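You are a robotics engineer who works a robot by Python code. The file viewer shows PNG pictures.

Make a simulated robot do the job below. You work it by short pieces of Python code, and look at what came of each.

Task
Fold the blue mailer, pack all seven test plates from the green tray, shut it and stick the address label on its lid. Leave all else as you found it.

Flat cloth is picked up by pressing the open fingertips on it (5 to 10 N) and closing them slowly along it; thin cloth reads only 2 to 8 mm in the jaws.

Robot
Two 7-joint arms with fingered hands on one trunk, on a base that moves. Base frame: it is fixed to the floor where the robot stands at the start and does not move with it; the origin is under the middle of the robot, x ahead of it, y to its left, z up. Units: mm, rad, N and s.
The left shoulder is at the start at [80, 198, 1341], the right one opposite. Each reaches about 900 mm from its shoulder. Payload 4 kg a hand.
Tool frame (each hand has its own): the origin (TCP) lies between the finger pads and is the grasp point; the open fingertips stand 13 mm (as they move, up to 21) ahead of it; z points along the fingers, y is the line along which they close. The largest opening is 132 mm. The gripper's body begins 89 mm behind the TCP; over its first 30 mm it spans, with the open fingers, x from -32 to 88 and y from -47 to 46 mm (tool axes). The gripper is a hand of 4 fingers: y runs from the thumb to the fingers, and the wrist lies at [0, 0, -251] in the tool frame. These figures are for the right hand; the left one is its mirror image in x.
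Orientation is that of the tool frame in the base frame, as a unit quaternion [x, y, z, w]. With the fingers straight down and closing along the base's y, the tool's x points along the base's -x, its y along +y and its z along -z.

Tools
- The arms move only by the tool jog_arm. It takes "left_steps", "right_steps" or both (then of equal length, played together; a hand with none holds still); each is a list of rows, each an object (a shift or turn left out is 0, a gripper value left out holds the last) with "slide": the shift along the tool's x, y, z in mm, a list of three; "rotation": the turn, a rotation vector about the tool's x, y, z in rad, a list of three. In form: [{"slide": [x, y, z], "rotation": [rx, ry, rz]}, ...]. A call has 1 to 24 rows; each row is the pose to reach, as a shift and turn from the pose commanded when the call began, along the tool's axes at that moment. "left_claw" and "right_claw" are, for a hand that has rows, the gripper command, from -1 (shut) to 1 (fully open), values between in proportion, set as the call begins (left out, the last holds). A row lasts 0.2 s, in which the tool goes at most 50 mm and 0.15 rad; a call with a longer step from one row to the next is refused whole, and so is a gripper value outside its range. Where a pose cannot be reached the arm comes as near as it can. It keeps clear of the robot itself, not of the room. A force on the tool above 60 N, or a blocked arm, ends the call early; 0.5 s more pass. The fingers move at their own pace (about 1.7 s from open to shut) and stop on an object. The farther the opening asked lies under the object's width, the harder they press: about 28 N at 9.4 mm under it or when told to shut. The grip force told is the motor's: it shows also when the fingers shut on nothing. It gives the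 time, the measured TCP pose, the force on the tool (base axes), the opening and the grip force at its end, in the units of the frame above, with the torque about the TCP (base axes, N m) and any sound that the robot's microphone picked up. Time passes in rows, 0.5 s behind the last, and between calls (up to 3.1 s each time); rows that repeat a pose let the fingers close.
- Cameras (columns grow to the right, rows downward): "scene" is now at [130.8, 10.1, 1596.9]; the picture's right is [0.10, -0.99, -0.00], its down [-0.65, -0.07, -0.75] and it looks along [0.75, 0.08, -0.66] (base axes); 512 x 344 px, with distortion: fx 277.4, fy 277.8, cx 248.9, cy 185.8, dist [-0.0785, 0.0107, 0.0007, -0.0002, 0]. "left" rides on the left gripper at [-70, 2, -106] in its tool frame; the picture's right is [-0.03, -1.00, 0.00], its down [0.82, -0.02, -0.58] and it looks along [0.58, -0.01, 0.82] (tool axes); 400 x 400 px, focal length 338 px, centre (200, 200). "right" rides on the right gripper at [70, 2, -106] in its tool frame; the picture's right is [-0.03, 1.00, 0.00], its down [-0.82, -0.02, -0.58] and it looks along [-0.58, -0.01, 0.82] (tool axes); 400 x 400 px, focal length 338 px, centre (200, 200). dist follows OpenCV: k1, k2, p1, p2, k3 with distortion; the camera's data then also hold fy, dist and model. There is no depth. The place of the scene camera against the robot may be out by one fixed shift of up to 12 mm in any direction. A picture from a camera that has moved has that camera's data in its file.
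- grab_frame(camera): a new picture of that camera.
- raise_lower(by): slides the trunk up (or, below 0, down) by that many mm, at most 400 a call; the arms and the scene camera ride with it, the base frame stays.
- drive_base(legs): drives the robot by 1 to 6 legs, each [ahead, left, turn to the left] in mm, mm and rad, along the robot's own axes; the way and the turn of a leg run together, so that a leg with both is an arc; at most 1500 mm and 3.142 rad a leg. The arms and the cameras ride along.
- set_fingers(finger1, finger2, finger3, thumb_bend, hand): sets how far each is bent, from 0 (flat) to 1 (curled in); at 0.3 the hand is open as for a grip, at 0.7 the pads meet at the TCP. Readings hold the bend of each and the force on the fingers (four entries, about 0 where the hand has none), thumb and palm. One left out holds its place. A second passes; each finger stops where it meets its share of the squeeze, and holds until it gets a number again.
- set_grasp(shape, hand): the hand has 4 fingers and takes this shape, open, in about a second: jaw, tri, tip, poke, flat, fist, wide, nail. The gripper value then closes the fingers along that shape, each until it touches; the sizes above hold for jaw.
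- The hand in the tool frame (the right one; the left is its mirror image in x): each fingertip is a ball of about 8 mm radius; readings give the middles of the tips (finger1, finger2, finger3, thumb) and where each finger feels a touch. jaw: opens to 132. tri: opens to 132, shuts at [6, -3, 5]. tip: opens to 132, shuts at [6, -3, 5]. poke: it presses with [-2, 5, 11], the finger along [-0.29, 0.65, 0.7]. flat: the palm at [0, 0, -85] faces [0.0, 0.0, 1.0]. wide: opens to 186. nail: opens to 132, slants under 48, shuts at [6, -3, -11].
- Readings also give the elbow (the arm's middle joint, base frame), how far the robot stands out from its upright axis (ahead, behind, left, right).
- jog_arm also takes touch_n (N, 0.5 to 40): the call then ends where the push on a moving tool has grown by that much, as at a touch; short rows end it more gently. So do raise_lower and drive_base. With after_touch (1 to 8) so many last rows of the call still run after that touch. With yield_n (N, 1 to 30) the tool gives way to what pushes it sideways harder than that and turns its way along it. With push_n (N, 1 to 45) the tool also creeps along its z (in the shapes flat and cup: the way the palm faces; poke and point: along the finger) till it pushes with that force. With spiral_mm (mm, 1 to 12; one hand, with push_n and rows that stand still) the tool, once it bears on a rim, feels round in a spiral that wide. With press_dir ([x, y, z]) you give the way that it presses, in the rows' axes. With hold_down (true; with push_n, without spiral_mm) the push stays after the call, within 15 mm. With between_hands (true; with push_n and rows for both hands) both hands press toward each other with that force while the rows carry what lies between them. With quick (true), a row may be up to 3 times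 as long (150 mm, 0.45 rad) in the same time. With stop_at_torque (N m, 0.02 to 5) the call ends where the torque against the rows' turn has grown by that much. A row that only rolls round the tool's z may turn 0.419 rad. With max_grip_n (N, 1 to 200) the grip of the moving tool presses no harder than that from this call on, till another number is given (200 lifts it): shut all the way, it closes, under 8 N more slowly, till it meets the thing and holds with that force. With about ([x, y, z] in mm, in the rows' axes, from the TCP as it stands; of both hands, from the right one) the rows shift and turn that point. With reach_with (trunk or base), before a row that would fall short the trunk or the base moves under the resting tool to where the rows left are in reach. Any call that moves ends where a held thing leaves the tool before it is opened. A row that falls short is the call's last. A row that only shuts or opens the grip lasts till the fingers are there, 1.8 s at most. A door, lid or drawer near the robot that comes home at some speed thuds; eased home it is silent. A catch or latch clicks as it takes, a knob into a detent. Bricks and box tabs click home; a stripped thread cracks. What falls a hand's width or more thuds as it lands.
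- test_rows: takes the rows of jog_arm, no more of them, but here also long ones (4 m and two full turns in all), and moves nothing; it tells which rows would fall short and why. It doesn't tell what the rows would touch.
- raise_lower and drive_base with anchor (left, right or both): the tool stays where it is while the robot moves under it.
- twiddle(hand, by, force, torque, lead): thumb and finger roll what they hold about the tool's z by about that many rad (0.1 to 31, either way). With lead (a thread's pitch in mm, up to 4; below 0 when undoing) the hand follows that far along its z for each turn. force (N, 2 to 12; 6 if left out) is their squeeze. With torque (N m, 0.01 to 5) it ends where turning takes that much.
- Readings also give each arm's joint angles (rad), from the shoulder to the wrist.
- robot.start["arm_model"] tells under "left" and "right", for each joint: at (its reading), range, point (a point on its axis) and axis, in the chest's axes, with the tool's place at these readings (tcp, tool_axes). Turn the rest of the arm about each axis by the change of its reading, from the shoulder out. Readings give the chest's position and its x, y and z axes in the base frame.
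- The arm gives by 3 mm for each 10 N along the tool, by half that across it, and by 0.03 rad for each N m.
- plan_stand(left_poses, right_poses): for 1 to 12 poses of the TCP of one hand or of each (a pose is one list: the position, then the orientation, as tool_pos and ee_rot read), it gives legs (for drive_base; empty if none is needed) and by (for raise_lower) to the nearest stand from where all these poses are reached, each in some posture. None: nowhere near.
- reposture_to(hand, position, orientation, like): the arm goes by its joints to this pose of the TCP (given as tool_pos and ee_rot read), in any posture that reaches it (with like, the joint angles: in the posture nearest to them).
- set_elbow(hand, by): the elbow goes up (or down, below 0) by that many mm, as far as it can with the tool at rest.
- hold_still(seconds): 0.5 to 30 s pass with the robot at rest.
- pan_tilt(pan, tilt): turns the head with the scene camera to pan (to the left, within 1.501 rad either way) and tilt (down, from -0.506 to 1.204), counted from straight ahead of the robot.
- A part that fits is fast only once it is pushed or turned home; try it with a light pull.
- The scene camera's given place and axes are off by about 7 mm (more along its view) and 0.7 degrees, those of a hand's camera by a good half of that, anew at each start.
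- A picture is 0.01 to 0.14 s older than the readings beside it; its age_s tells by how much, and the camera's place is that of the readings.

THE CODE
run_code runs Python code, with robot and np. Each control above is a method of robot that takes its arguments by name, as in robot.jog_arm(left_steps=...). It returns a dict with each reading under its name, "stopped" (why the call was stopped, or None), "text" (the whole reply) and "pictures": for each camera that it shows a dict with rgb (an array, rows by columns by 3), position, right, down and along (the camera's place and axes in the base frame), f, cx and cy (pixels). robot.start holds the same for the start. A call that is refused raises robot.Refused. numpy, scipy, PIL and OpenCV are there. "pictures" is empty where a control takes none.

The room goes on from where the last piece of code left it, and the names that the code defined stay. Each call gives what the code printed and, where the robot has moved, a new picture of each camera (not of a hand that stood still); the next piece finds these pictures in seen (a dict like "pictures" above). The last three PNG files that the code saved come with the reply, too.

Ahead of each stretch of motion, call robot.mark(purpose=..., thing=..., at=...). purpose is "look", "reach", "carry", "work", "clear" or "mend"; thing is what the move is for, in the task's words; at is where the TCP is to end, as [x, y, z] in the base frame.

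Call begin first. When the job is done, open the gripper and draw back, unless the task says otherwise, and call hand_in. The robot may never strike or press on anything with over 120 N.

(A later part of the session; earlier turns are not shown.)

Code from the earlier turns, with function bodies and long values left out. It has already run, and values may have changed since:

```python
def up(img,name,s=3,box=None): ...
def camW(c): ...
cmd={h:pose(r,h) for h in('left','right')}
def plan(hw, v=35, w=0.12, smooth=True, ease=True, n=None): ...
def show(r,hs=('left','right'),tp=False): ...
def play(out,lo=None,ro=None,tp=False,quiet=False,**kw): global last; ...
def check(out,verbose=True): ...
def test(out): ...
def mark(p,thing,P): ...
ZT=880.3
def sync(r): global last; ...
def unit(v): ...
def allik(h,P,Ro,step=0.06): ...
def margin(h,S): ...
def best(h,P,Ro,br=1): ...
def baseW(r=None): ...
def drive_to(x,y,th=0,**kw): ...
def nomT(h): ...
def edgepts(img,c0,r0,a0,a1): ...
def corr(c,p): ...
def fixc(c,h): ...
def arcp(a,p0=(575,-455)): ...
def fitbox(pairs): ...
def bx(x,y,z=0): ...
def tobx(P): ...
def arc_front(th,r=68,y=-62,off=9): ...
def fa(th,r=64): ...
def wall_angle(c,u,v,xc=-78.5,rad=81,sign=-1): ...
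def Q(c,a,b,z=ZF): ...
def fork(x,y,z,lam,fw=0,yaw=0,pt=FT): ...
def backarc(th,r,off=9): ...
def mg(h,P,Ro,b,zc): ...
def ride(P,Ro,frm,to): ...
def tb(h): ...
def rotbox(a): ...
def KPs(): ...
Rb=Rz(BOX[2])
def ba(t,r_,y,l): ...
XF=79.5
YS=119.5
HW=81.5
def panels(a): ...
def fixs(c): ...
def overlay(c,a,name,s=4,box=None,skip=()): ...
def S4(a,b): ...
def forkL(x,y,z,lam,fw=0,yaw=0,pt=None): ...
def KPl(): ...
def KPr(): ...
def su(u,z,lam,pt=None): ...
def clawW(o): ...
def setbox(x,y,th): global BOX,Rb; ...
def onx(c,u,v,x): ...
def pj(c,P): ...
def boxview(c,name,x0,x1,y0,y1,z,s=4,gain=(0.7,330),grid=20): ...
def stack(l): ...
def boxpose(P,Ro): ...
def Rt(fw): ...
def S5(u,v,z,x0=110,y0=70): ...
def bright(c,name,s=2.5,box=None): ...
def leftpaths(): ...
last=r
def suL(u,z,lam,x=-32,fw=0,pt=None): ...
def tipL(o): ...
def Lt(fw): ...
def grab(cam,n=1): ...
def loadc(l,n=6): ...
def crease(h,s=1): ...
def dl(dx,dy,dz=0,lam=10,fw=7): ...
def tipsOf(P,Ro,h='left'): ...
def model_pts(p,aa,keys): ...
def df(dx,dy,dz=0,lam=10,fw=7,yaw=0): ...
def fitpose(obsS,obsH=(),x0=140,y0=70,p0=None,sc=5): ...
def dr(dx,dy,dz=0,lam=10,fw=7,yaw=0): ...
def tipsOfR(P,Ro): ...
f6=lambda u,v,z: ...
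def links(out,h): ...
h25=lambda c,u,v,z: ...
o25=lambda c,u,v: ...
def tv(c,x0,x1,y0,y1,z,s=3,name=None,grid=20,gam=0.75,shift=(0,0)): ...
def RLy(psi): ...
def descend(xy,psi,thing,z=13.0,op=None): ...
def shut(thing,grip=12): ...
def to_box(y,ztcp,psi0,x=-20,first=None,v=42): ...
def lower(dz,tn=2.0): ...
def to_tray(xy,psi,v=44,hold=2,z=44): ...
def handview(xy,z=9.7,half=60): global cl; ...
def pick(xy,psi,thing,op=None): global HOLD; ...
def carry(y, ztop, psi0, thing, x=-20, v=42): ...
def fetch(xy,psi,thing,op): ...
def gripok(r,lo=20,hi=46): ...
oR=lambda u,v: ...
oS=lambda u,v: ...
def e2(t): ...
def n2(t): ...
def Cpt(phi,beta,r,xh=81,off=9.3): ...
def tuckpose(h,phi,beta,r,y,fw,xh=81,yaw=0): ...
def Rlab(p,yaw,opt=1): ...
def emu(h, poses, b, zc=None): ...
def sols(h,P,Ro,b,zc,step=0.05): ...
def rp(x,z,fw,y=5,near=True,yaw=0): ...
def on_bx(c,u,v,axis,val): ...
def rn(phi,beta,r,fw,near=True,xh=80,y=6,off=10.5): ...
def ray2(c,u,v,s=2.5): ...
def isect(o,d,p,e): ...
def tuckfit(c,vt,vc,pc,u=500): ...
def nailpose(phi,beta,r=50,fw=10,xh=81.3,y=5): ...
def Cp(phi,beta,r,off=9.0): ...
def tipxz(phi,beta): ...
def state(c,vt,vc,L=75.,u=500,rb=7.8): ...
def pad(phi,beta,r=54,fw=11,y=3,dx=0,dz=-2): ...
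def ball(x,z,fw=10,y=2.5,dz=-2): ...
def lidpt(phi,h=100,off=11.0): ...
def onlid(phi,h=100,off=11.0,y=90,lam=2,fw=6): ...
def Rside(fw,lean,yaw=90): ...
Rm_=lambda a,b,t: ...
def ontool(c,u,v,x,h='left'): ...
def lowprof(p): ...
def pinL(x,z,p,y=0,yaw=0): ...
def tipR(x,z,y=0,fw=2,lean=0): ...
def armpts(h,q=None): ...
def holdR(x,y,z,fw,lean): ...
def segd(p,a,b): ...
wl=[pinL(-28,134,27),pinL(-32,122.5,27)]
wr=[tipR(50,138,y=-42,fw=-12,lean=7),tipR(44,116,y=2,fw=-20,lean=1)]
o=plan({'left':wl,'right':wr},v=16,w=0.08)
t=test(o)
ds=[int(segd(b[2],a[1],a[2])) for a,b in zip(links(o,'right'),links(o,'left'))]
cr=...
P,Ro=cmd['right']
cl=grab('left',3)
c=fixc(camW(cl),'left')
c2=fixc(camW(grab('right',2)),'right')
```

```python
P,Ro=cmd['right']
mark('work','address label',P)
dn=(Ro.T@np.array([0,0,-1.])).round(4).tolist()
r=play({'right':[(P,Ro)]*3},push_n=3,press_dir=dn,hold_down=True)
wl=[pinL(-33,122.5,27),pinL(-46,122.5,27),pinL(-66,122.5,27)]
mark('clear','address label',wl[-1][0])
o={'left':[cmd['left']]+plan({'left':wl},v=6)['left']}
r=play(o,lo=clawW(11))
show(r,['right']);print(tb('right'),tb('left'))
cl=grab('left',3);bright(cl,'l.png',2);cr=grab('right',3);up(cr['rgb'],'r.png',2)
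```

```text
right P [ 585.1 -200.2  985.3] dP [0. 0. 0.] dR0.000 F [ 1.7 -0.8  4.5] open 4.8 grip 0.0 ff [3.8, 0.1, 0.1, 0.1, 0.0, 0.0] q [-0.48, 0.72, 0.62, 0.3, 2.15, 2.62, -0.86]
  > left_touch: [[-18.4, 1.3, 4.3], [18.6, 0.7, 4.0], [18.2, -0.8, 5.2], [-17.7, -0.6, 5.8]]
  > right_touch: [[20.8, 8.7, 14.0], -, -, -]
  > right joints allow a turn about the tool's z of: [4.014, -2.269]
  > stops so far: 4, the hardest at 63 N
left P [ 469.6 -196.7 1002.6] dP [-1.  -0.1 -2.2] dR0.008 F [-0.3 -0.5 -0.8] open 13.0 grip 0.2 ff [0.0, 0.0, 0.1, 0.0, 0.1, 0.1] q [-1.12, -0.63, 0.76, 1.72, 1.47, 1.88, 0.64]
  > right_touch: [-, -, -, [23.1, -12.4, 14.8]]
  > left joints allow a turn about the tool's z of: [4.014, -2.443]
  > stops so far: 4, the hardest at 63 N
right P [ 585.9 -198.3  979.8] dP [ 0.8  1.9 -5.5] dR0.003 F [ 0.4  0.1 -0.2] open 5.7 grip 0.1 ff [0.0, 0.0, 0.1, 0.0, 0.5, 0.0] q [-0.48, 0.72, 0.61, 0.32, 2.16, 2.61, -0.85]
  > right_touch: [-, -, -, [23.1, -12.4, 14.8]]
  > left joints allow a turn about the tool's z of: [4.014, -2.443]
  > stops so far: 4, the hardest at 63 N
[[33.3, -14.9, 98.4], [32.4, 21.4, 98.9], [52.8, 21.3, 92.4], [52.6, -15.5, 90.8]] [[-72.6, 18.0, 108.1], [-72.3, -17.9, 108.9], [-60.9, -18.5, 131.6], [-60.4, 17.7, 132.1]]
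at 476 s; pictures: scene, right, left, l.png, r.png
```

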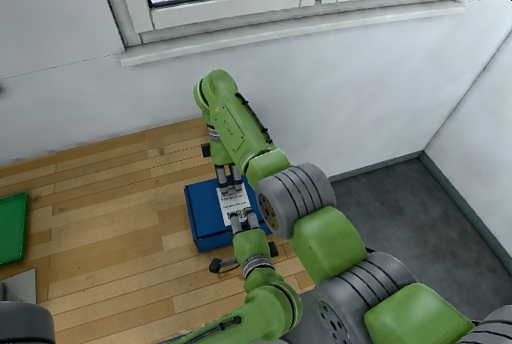

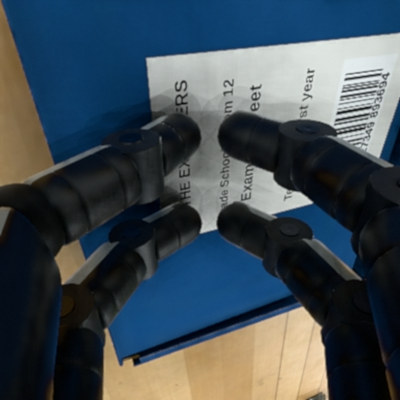

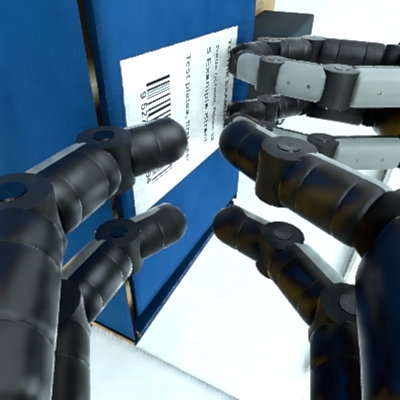

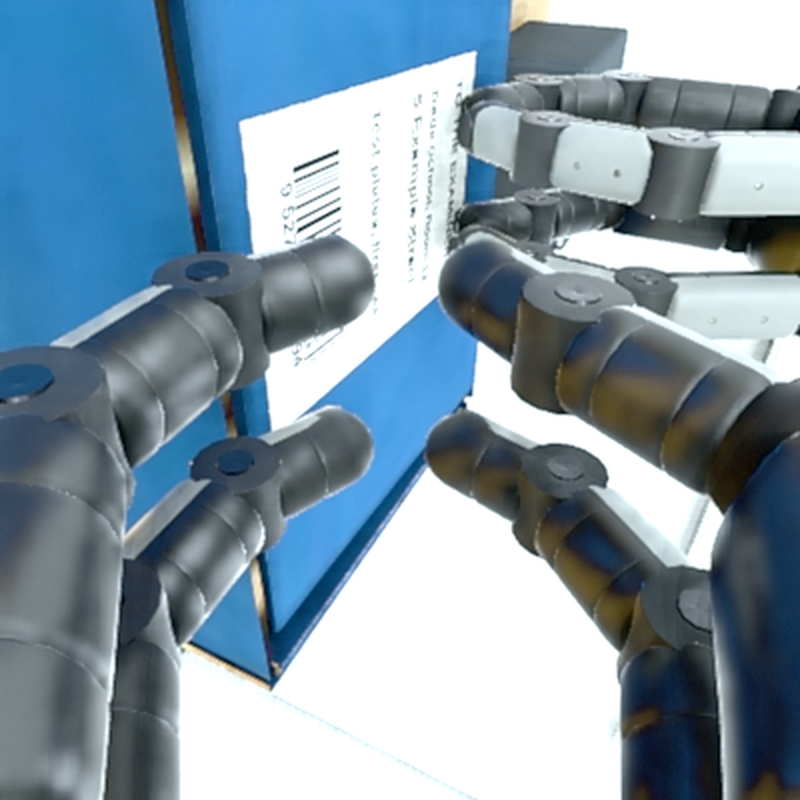

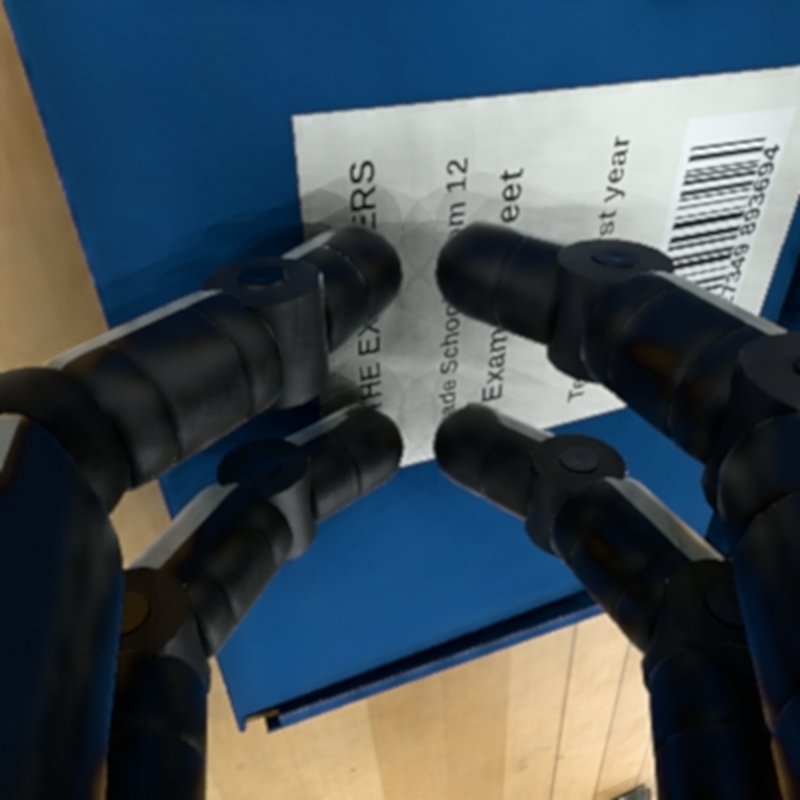

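```python
c=fixc(camW(cl),'left');c2=fixc(camW(cr),'right')
print('L: near-left',on_bx(c,120,60.5,2,81.5).round(1),'near-right',on_bx(c,136,216,2,81.5).round(1),'far-left',on_bx(c,237.5,26,2,83).round(1))
print('L: crease',on_bx(c,92,0,2,81).round(1),on_bx(c,110,125,2,81).round(1),on_bx(c,136,313,2,81).round(1),'hinge',on_bx(c,256,10,2,84).round(1))
print('R: far-right',on_bx(c2,146,57.5,2,83).round(1),'edge',on_bx(c2,398,33,2,81.5).round(1),'hinge',on_bx(c2,2,0,2,84).round(1),on_bx(c2,53,163,2,84).round(1))
up(np.clip(np.asarray(cl['rgb'])*1.3,0,255),'l.png',4,(60,0,290,240))
```

```text
L: near-left [-60.1  37.7  81.5] near-right [-61.1 -33.8  81.5] far-left [55.4 35.3 83. ]
L: crease [-69.8  57.5  81. ] [-69.7  16.2  81. ] [-70.4 -98.5  81. ] hinge [85.9 41.5 84. ]
R: far-right [ 57.8 -38.5  83. ] edge [-45.3 -37.7  81.5] hinge [ 93.3 -55.8  84. ] [93.1 -8.7 84. ]
at 476 s; pictures: l.png
```

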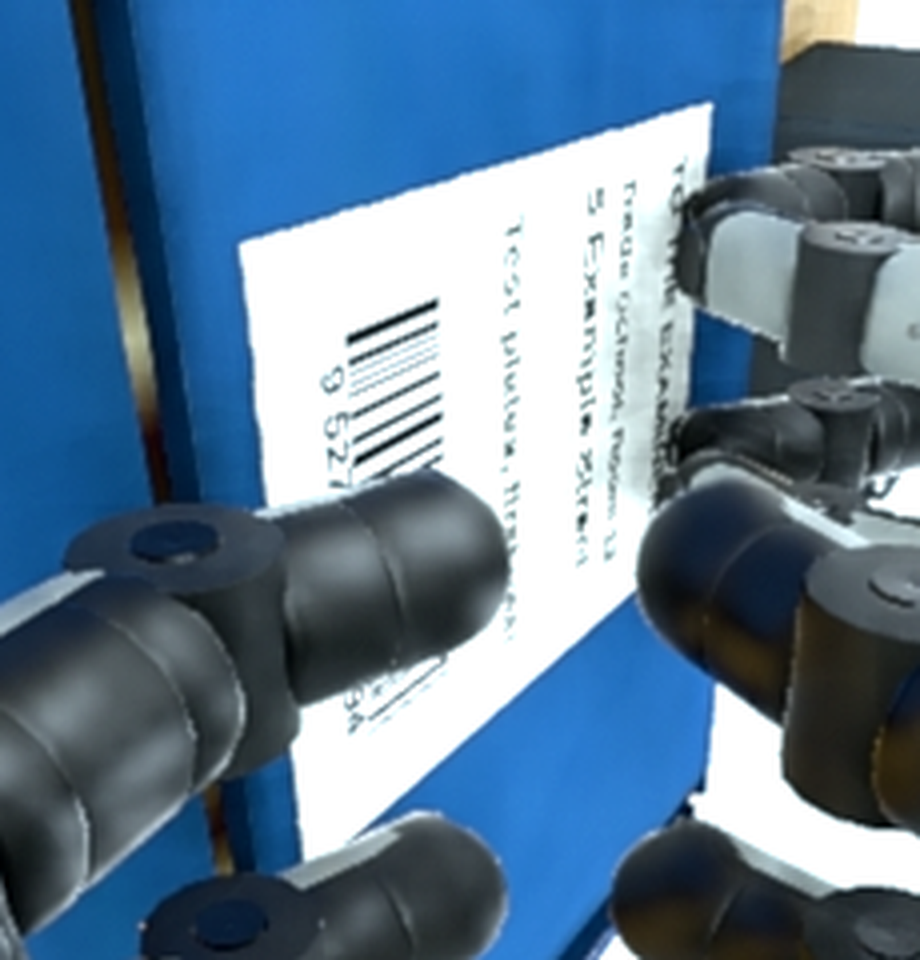

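```python
sync(last)
P,Ro=cmd['right']
mark('work','address label',P)
dn=(Ro.T@np.array([0,0,-1.])).round(4).tolist()
r=play({'right':[(P,Ro)]*7},push_n=12,press_dir=dn)
print(tb('right'))
cl=grab('left',3);bright(cl,'l.png',2)
P0,R0=cmd['left']
wl=[(P0+[-3,45,30],Rlab(33,-2.4,-1)),(np.array([500,-30,ZT+185]),Rlab(48,-6,-1)),(np.array([540,90,ZT+190]),Rlab(60,-12,-1))]
wr=[tipR(40,108,y=2,fw=-18),tipR(10,112,y=1,fw=-10),tipR(-38,104,y=1,fw=-1)]
o=plan({'left':wl,'right':wr},v=35,w=0.1);check(o);t=test(o)
print([int(segd(b[2],a[1],a[2])) for a,b in zip(links(o,'right'),links(o,'left'))])
print([int(np.linalg.norm(a[0]-b[0])) for a,b in zip(o['left'],o['right'])])
```

```text
right P [ 587.6 -200.3  977.4] dP [0. 0. 0.] dR0.000 F [-0.3  0.4 13.5] open 5.7 grip 0.0 ff [0.0, 0.1, 3.4, 0.0, 10.3, 0.0] q [-0.48, 0.74, 0.57, 0.33, 2.17, 2.59, -0.83]
  > right_touch: [-, -, [-15.0, -7.5, 14.1], [21.4, -9.7, 13.4]]
  > right joints allow a turn about the tool's z of: [4.014, -2.269]
  > stops so far: 4, the hardest at 63 N
[[35.1, -16.8, 96.0], [34.3, 19.5, 96.2], [54.8, 19.4, 90.0], [53.4, -17.1, 89.5]]
left 10 rows, worst ik 0.3 q end [0.52, -1.01, 1.37, 1.87, 2.59, 2.16, -1.08]
right 10 rows, worst ik 0.0 q end [-0.56, -0.16, 1.28, 0.85, 2.06, 2.62, -0.79]
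every row is in reach
left fingertips at the last pose, as now bent (base frame): [[924.0, 183.0, 1059.0], [888.0, 183.0, 1059.0], [888.0, 159.0, 1072.0], [924.0, 160.0, 1072.0]]
right fingertips at the last pose, as now bent (base frame): [[598.0, 153.0, 979.0], [634.0, 160.0, 980.0], [638.0, 140.0, 979.0], [601.0, 135.0, 980.0]]
[173, 163, 165, 184, 214, 244, 272, 297, 319, 329]
[123, 130, 140, 152, 170, 193, 220, 250, 283, 300]
at 478 s; pictures: scene, l.png
```

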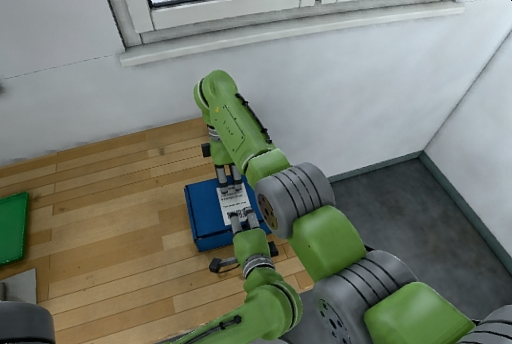

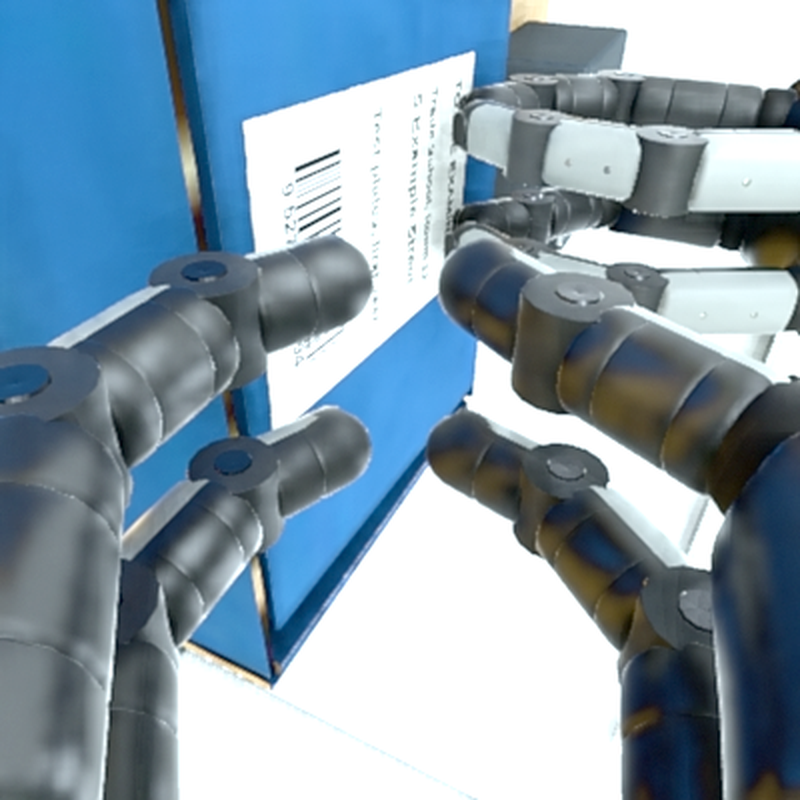

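```python
mark('reach','address label',wr[-1][0])
r=play(o,lo=clawW(70))
print(tb('right'))
cr=grab('right',3);up(cr['rgb'],'r.png',2);cs=grab('scene',3);bright(cs,'s.png',5,(150,100,350,300))
c2=fixc(camW(cr),'right')
```

```text
STOPPED: stopped in row 9 (left hand): the arm was blocked (arm near the robot's body); the commanded pose is now the measured one
left P [ 508.7   -4.8 1068.2] dP [0. 0. 0.] dR0.000 F [ 0.4  0.3 -0.4] open 69.6 grip 0.0 ff [0.0, 0.1, 0.0, 0.0, 0.0, 0.1] q [-0.06, -0.89, 0.93, 2.33, 2.27, 2.1, -0.54]
right P [ 541.8 -198.6  991.4] dP [0. 0. 0.] dR0.000 F [ 0.6 -0.2 -0.7] open 5.7 grip 0.1 ff [0.1, 0.0, 0.0, 0.0, 0.0, 0.1] q [-0.52, 0.15, 1.33, 0.35, 2.12, 2.6, -0.8]
  > left joints allow a turn about the tool's z of: [2.618, -3.665]
  > right joints allow a turn about the tool's z of: [4.014, -2.269]
  > stops so far: 5, the hardest at 63 N
  > stopped in row 9 (left hand): the arm was blocked (arm near the robot's body); the commanded pose is now the measured one
[[-10.5, -17.0, 107.9], [-11.1, 19.3, 107.7], [10.2, 19.0, 105.4], [10.5, -17.3, 104.8]]
at 481 s; pictures: scene, right, left, r.png, s.png
```

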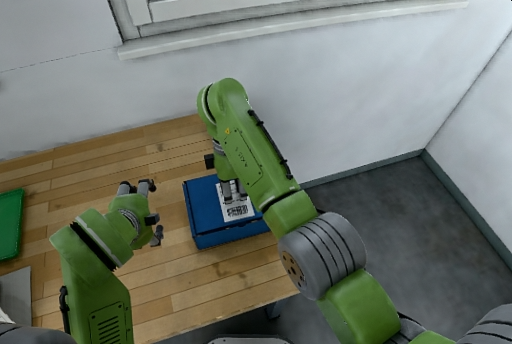

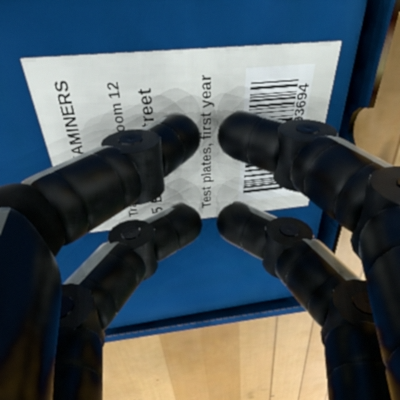

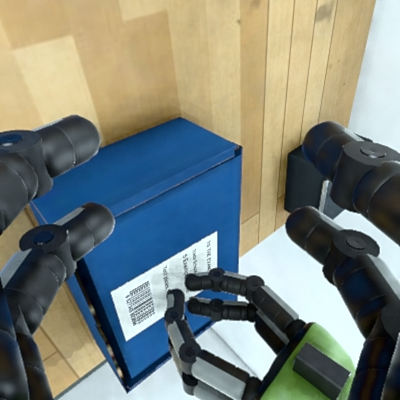

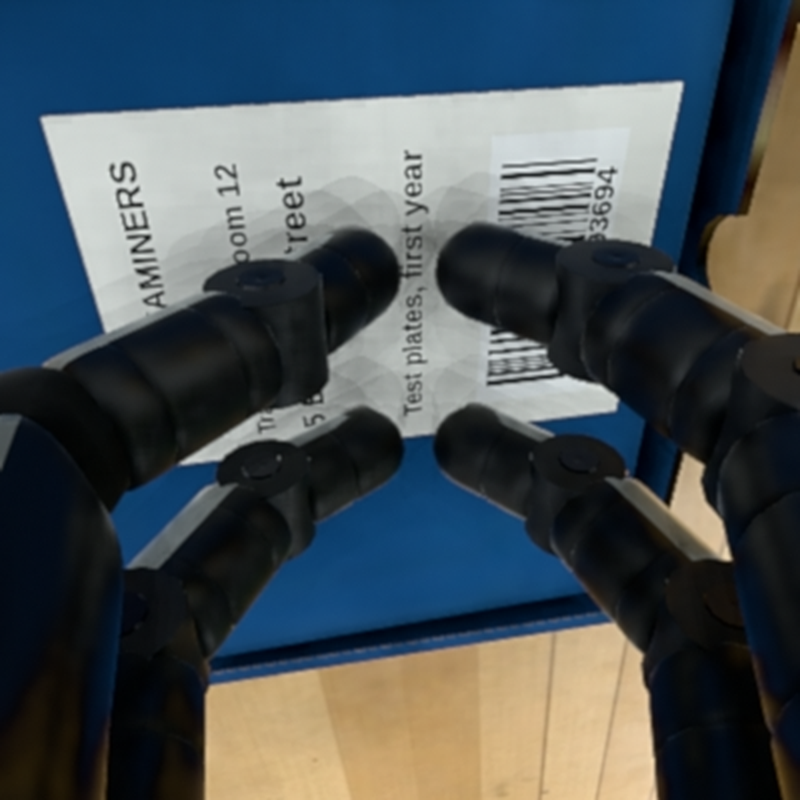

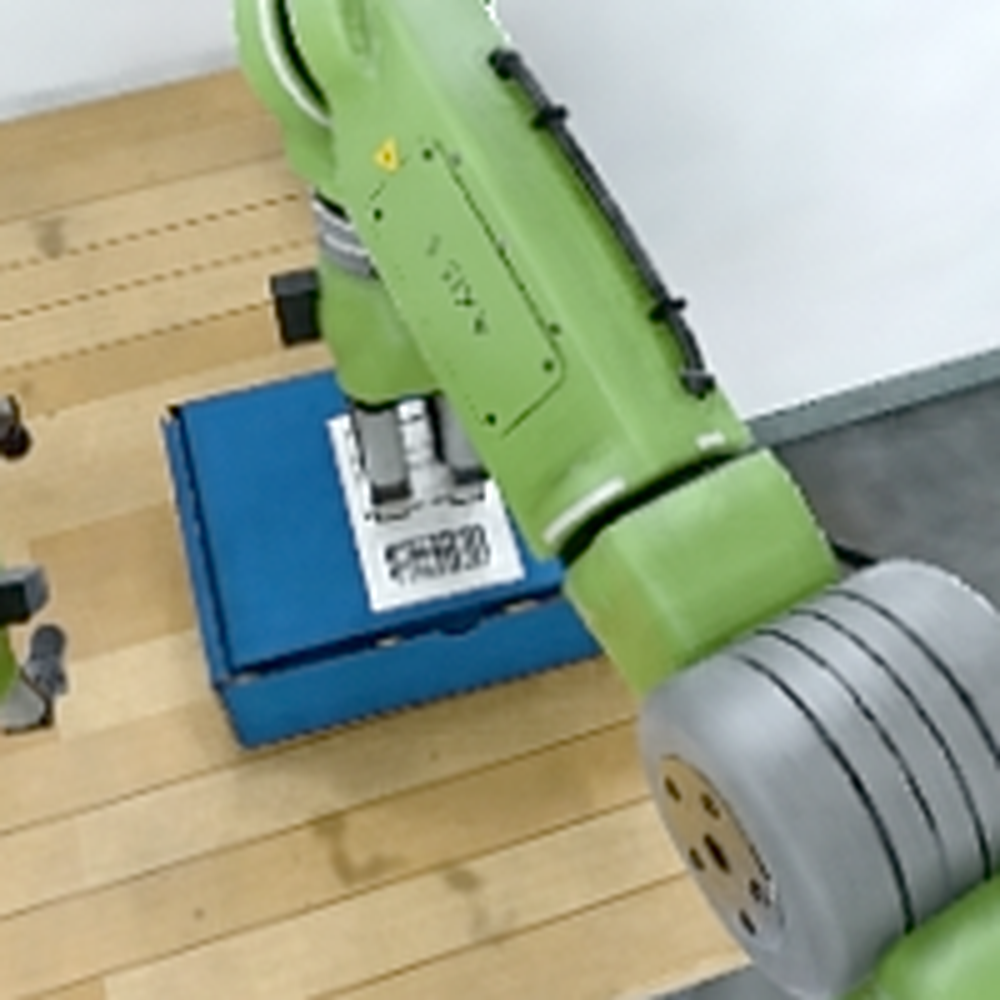

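```python
wr=[tipR(-25,105,y=1,fw=-3,lean=-1),tipR(-40,95,y=1,fw=0,lean=-1)]
o=plan({'right':wr},v=14,w=0.06);check(o)
mark('reach','address label',wr[-1][0])
r=play(o);print(tb('right'))
P,Ro=cmd['right']
mark('work','address label',P-[0,0,7])
r=play({'right':[(P,Ro)]*8},push_n=12)
print(tb('right'))
cl=grab('left',3);up(cl['rgb'],'l.png',2);cr=grab('right',3);up(cr['rgb'],'r.png',2)
```

```text
right 5 rows, worst ik 0.0 q end [-0.57, -0.25, 1.49, 0.68, 2.15, 2.49, -0.69]
right P [ 499.3 -196.3  979.4] dP [-1.3  0.6 -0.4] dR0.005 F [-0.2  0.   0.4] open 5.7 grip 0.0 ff [0.0, 0.1, 0.0, 0.0, 0.1, 0.1] q [-0.58, -0.26, 1.5, 0.7, 2.14, 2.5, -0.69]
  > right joints allow a turn about the tool's z of: [4.014, -2.443]
  > stops so far: 5, the hardest at 63 N
[[-52.3, -16.6, 94.6], [-53.1, 19.7, 93.4], [-31.7, 19.5, 94.4], [-31.1, -16.8, 94.6]]
right P [ 499.5 -196.8  975.4] dP [0. 0. 0.] dR0.000 F [-0.8 -1.5 11.7] open 4.4 grip 0.1 ff [0.0, 5.4, 5.8, 0.0, 1.7, 0.0] q [-0.57, -0.27, 1.47, 0.72, 2.16, 2.47, -0.67]
  > right_touch: [-, [-20.6, 8.4, 14.3], [-20.6, -7.5, 13.9], [14.1, -11.5, 14.6]]
  > right joints allow a turn about the tool's z of: [4.014, -2.443]
  > stops so far: 5, the hardest at 63 N
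[[-52.1, -17.1, 90.3], [-50.3, 18.8, 89.7], [-31.4, 19.0, 90.7], [-31.8, -17.6, 90.9]]
at 484 s; pictures: scene, right, l.png, r.png
```

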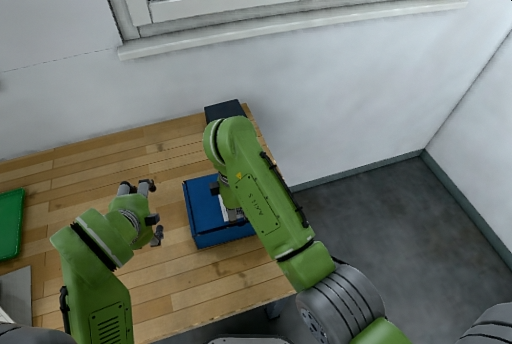

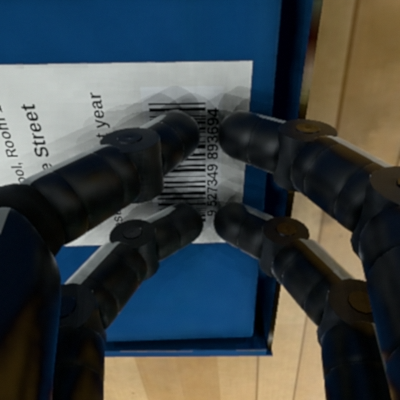

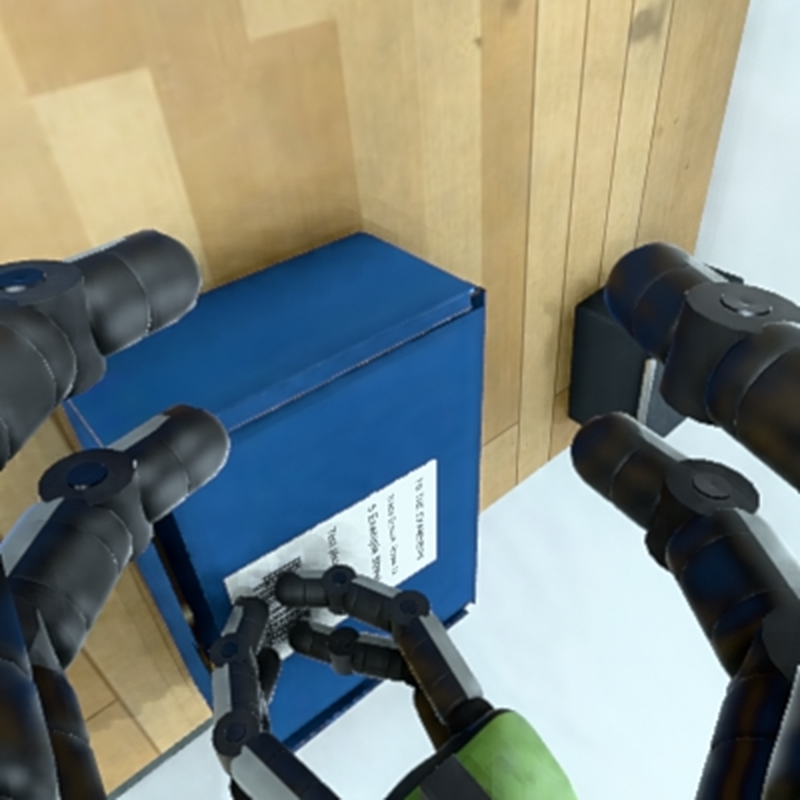

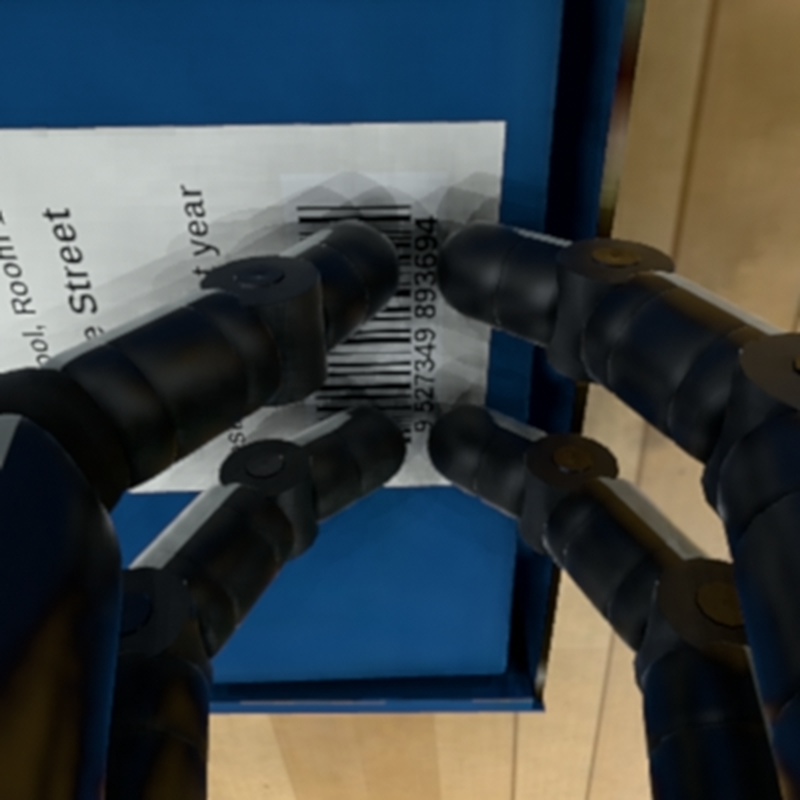

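```python
print(XF,HW,YS)
cl=grab('left',5);c=fixc(camW(cl),'left');print(tobx(c['position']).round(1))
up(np.clip((np.asarray(cl['rgb'])/255.)**0.6*330,0,255),'l.png',8,(160,100,270,200))
up(np.clip((np.asarray(cl['rgb'])/255.)**0.6*330,0,255),'l2.png',4,(10,100,270,400))
cr=grab('right',5);c2=fixc(camW(cr),'right');print(tobx(c2['position']).round(1))
up(np.clip((np.asarray(cr['rgb'])/255.)**0.55*400,0,255),'r.png',3,(130,0,400,400))
```

```text
79.5 81.5 119.5
[-102.   266.4  263.9]
[-40.9 -61.9 196. ]
at 484 s; pictures: l.png, l2.png, r.png
```

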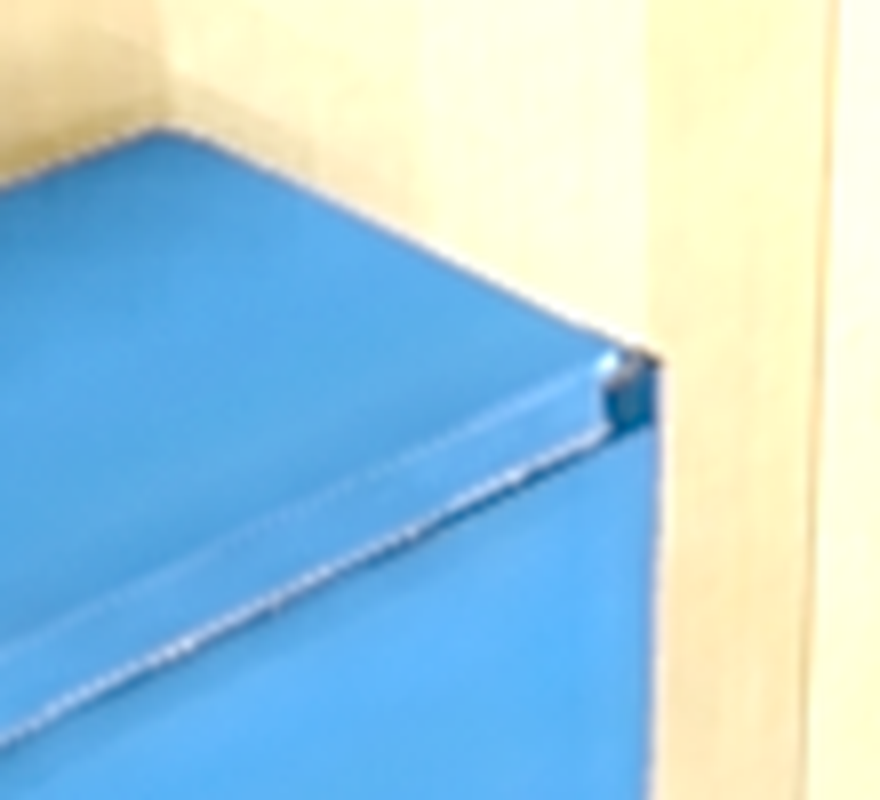

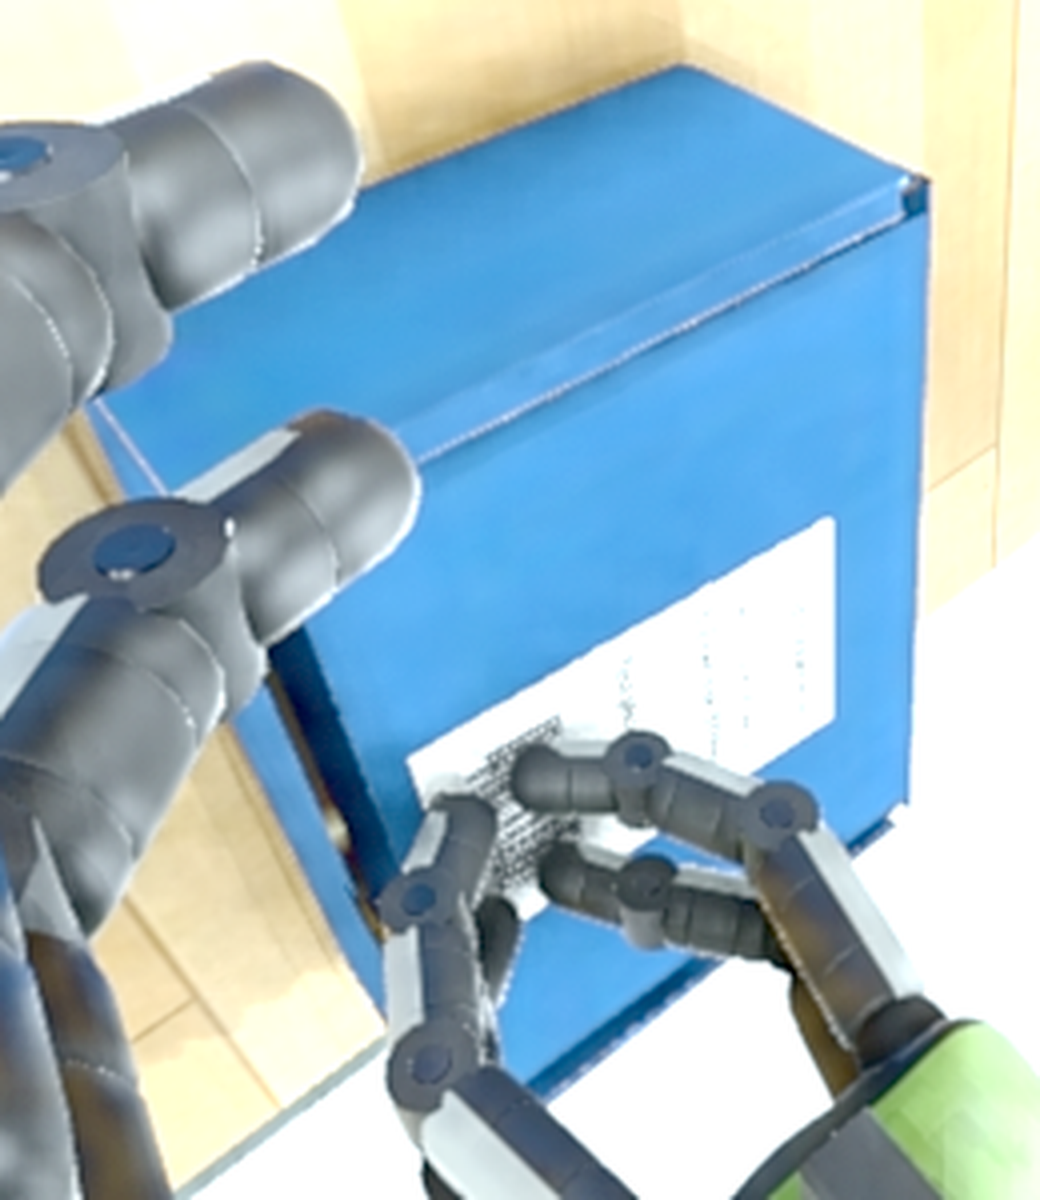

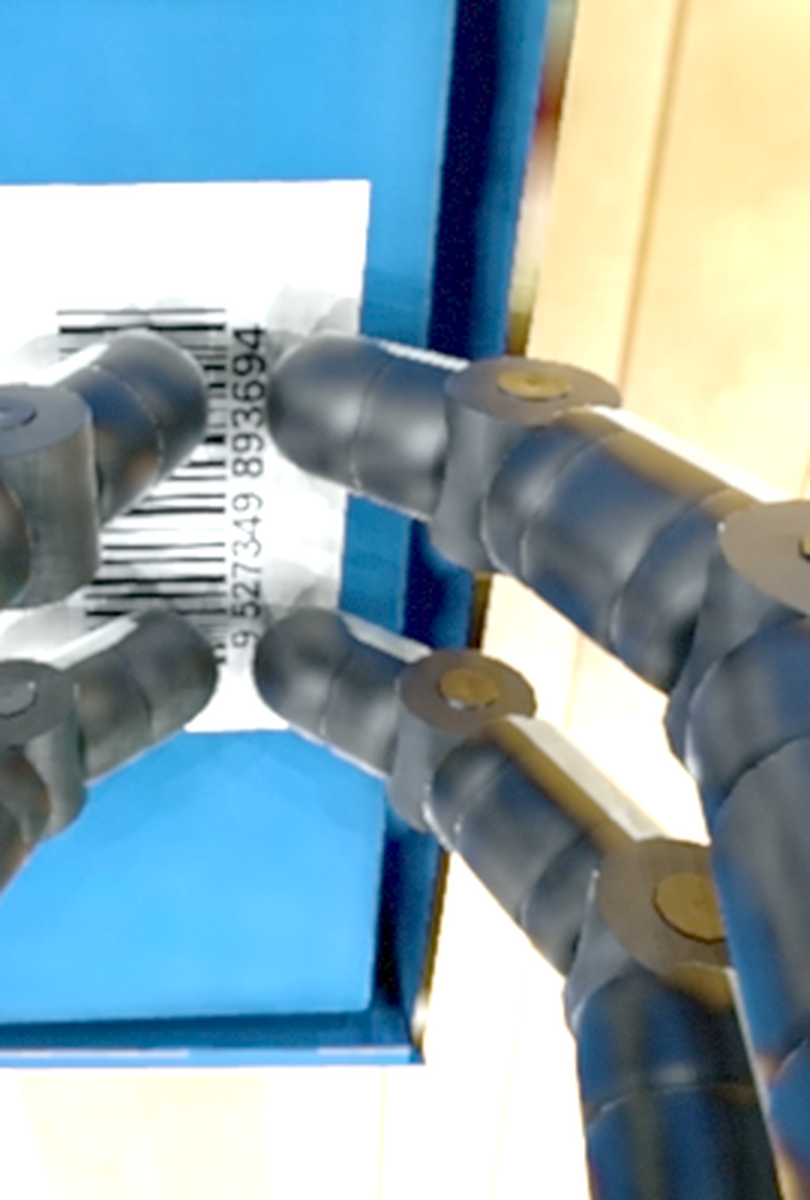

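```python
print('R crease',on_bx(c2,281.7,0,2,80.5).round(1),on_bx(c2,253.3,336,2,80.5).round(1))
print('R wall inner top',on_bx(c2,312.3,0,2,83).round(1),on_bx(c2,267,343,2,83).round(1),'outer',on_bx(c2,322,0,2,83).round(1),on_bx(c2,271.5,354,2,85).round(1),'side wall front end',on_bx(c2,266.5,351,2,85.5).round(1))
print('R label near',on_bx(c2,253,60.3,2,81).round(1))
print('L bottom back',on_bx(c,180.6,116,2,1).round(1),'bottom front',on_bx(c,32.5,200,2,1).round(1))
y0=on_bx(c,180.6,116,2,1)[1]
print('L side top back',on_bx(c,236.9,143.8,1,y0).round(1),on_bx(c,235,146.5,1,y0-1).round(1),'back wall top',on_bx(c,242.8,145.3,1,y0-3).round(1),on_bx(c,242.8,145.3,2,83).round(1))
print('L label',on_bx(c,111.5,288.5,2,81).round(1),on_bx(c,218.3,229.3,2,83).round(1),on_bx(c,218.5,280,2,83).round(1),'hinge',on_bx(c,240.5,230,2,84).round(1))
```

```text
R crease [-63.5 -54.7  80.5] [-65.1 107.7  80.5]
R wall inner top [-71.7 -54.7  83. ] [-72.6 110.6  83. ] outer [-74.5 -54.6  83. ] [-75.4 118.   85. ] side wall front end [-72.2 114.2  85.5]
R label near [-56.  -38.3  81. ]
L bottom back [ 82.3 120.3   1. ] bottom front [-74.6  96.8   1. ]
L side top back [ 83.2 120.3  80.7] [ 80.  119.3  81.6] back wall top [ 88.9 117.3  82.4] [ 88.2 117.8  83. ]
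L label [-56.3  41.8  81. ] [58.5 35.9 83. ] [ 57.8 -42.2  83. ] hinge [89. 16. 84.]
at 484 s; pictures: none, as the robot has not moved
```

```python
wr=[tipR(-36,102,y=0,fw=0,lean=0),tipR(0,105,y=0,fw=0,lean=0),tipR(30,102,y=0,fw=0,lean=0),tipR(34,95,y=0,fw=0,lean=0)]
o=plan({'right':wr},v=18,w=0.06);check(o)
mark('reach','address label',wr[-1][0])
r=play(o);print(tb('right'))
P,Ro=cmd['right']
E=P+Rb@np.array([-52,0,0])
mark('work','address label',E-[0,0,6])
o={'right':[(P,Ro)]*4+plan({'right':[(E,Ro)]},v=7)['right']}
r=play(o,push_n=10)
print(tb('right'))
cl=grab('left',3);up(cl['rgb'],'l.png',2);cr=grab('right',3);up(cr['rgb'],'r.png',2)
```

```text
right 6 rows, worst ik 0.1 q end [-0.52, 0.16, 1.19, 0.52, 2.24, 2.39, -0.66]
right P [ 572.5 -201.9  977. ] dP [-2.  -0.9 -2.8] dR0.006 F [-1.2 -1.2  7.3] open 4.4 grip 0.0 ff [0.0, 4.4, 0.8, 0.0, 2.7, 0.0] q [-0.52, 0.15, 1.18, 0.53, 2.23, 2.4, -0.66]
  > right_touch: [-, [-19.3, 9.4, 14.4], [-19.9, -9.3, 14.0], [15.8, -10.1, 14.6]]
  > right joints allow a turn about the tool's z of: [4.014, -2.443]
  > stops so far: 5, the hardest at 63 N
[[21.0, -19.1, 92.0], [21.2, 16.9, 91.8], [41.6, 17.0, 92.2], [40.9, -20.6, 91.8]]
right P [ 524.6 -199.4  976.5] dP [0. 0. 0.] dR0.000 F [ 3.4 -1.2  7.8] open 4.4 grip 0.0 ff [0.0, 0.1, 6.7, 0.0, 0.9, 0.0] q [-0.55, -0.13, 1.38, 0.66, 2.18, 2.47, -0.69]
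  > right_touch: [-, -, [-18.6, -8.5, 13.9], [19.5, -12.8, 14.1]]
  > right joints allow a turn about the tool's z of: [4.014, -2.443]
  > stops so far: 5, the hardest at 63 N
[[-26.8, -18.6, 91.4], [-26.6, 17.4, 91.3], [-6.2, 17.5, 91.8], [-5.7, -20.5, 91.9]]
at 489 s; pictures: scene, right, l.png, r.png
```

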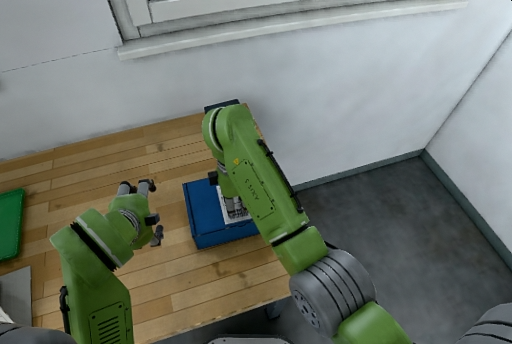

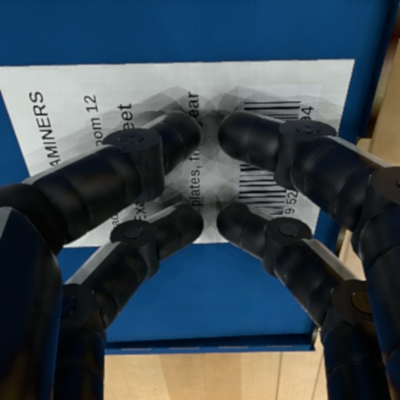

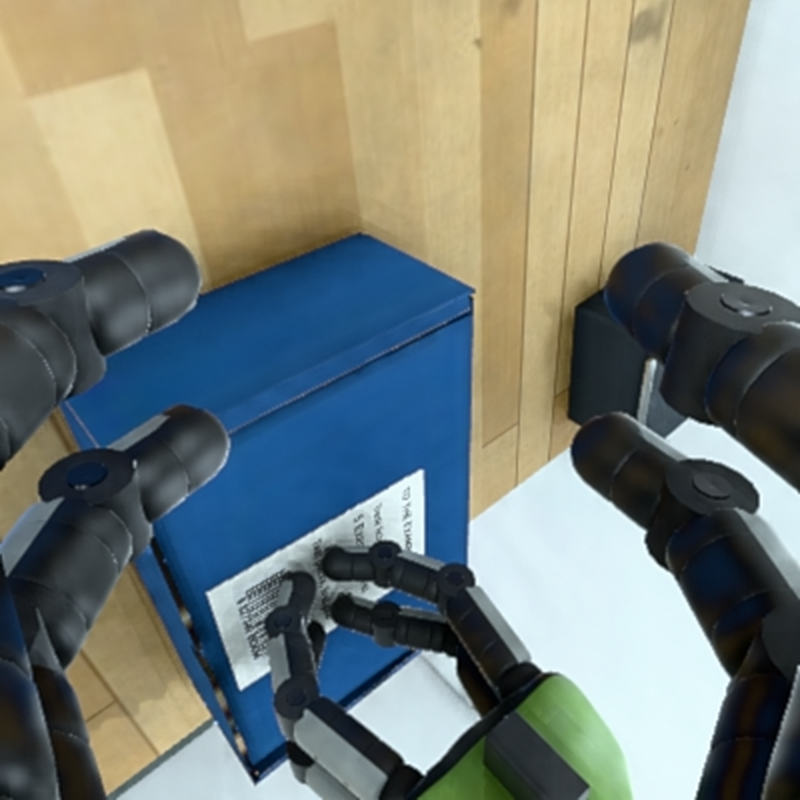

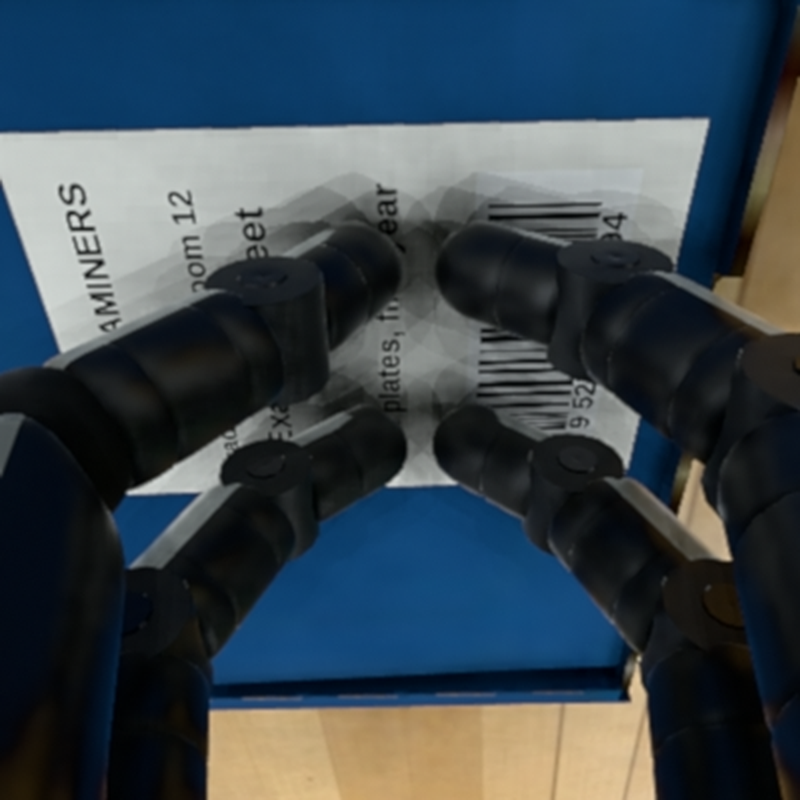

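```python
P,Ro=cmd['right']
wr=[(P+[0,0,30],Ro),(np.array([520,-280,ZT+165]),Rside(2,8)),(np.array([515,-400,ZT+175]),Rside(4,17))]
o=plan({'right':wr},v=30,w=0.1);check(o);t=test(o)
mark('clear','address label',wr[-1][0])
r=play(o,ro=clawW(100))
cl=grab('left',4);up(np.clip((np.asarray(cl['rgb'])/255.)**0.7*310,0,255),'l.png',3.5,(10,90,290,400))
cr=grab('right',4);bright(cr,'r.png',2.2);cs=grab('scene',5);bright(cs,'s.png',6,(160,90,320,270))
```

```text
right 10 rows, worst ik 0.3 q end [0.08, -0.11, 1.61, 0.51, 2.31, 2.73, -1.39]
every row is in reach
right fingertips at the last pose, as now bent (base frame): [[407.0, 94.0, 1040.0], [440.0, 101.0, 1051.0], [445.0, 81.0, 1052.0], [410.0, 73.0, 1041.0]]
right P [ 513.9 -397.1 1050.5] dP [-1.1  2.9 -4.8] dR0.017 F [-0.   0.4 -0.7] open 98.2 grip 0.0 ff [0.1, 0.0, 0.1, 0.0, 0.1, 0.0] q [0.07, -0.12, 1.61, 0.53, 2.25, 2.78, -1.43]
  > right joints allow a turn about the tool's z of: [4.363, -1.571]
  > stops so far: 5, the hardest at 63 N
at 492 s; pictures: scene, right, l.png, r.png, s.png
```

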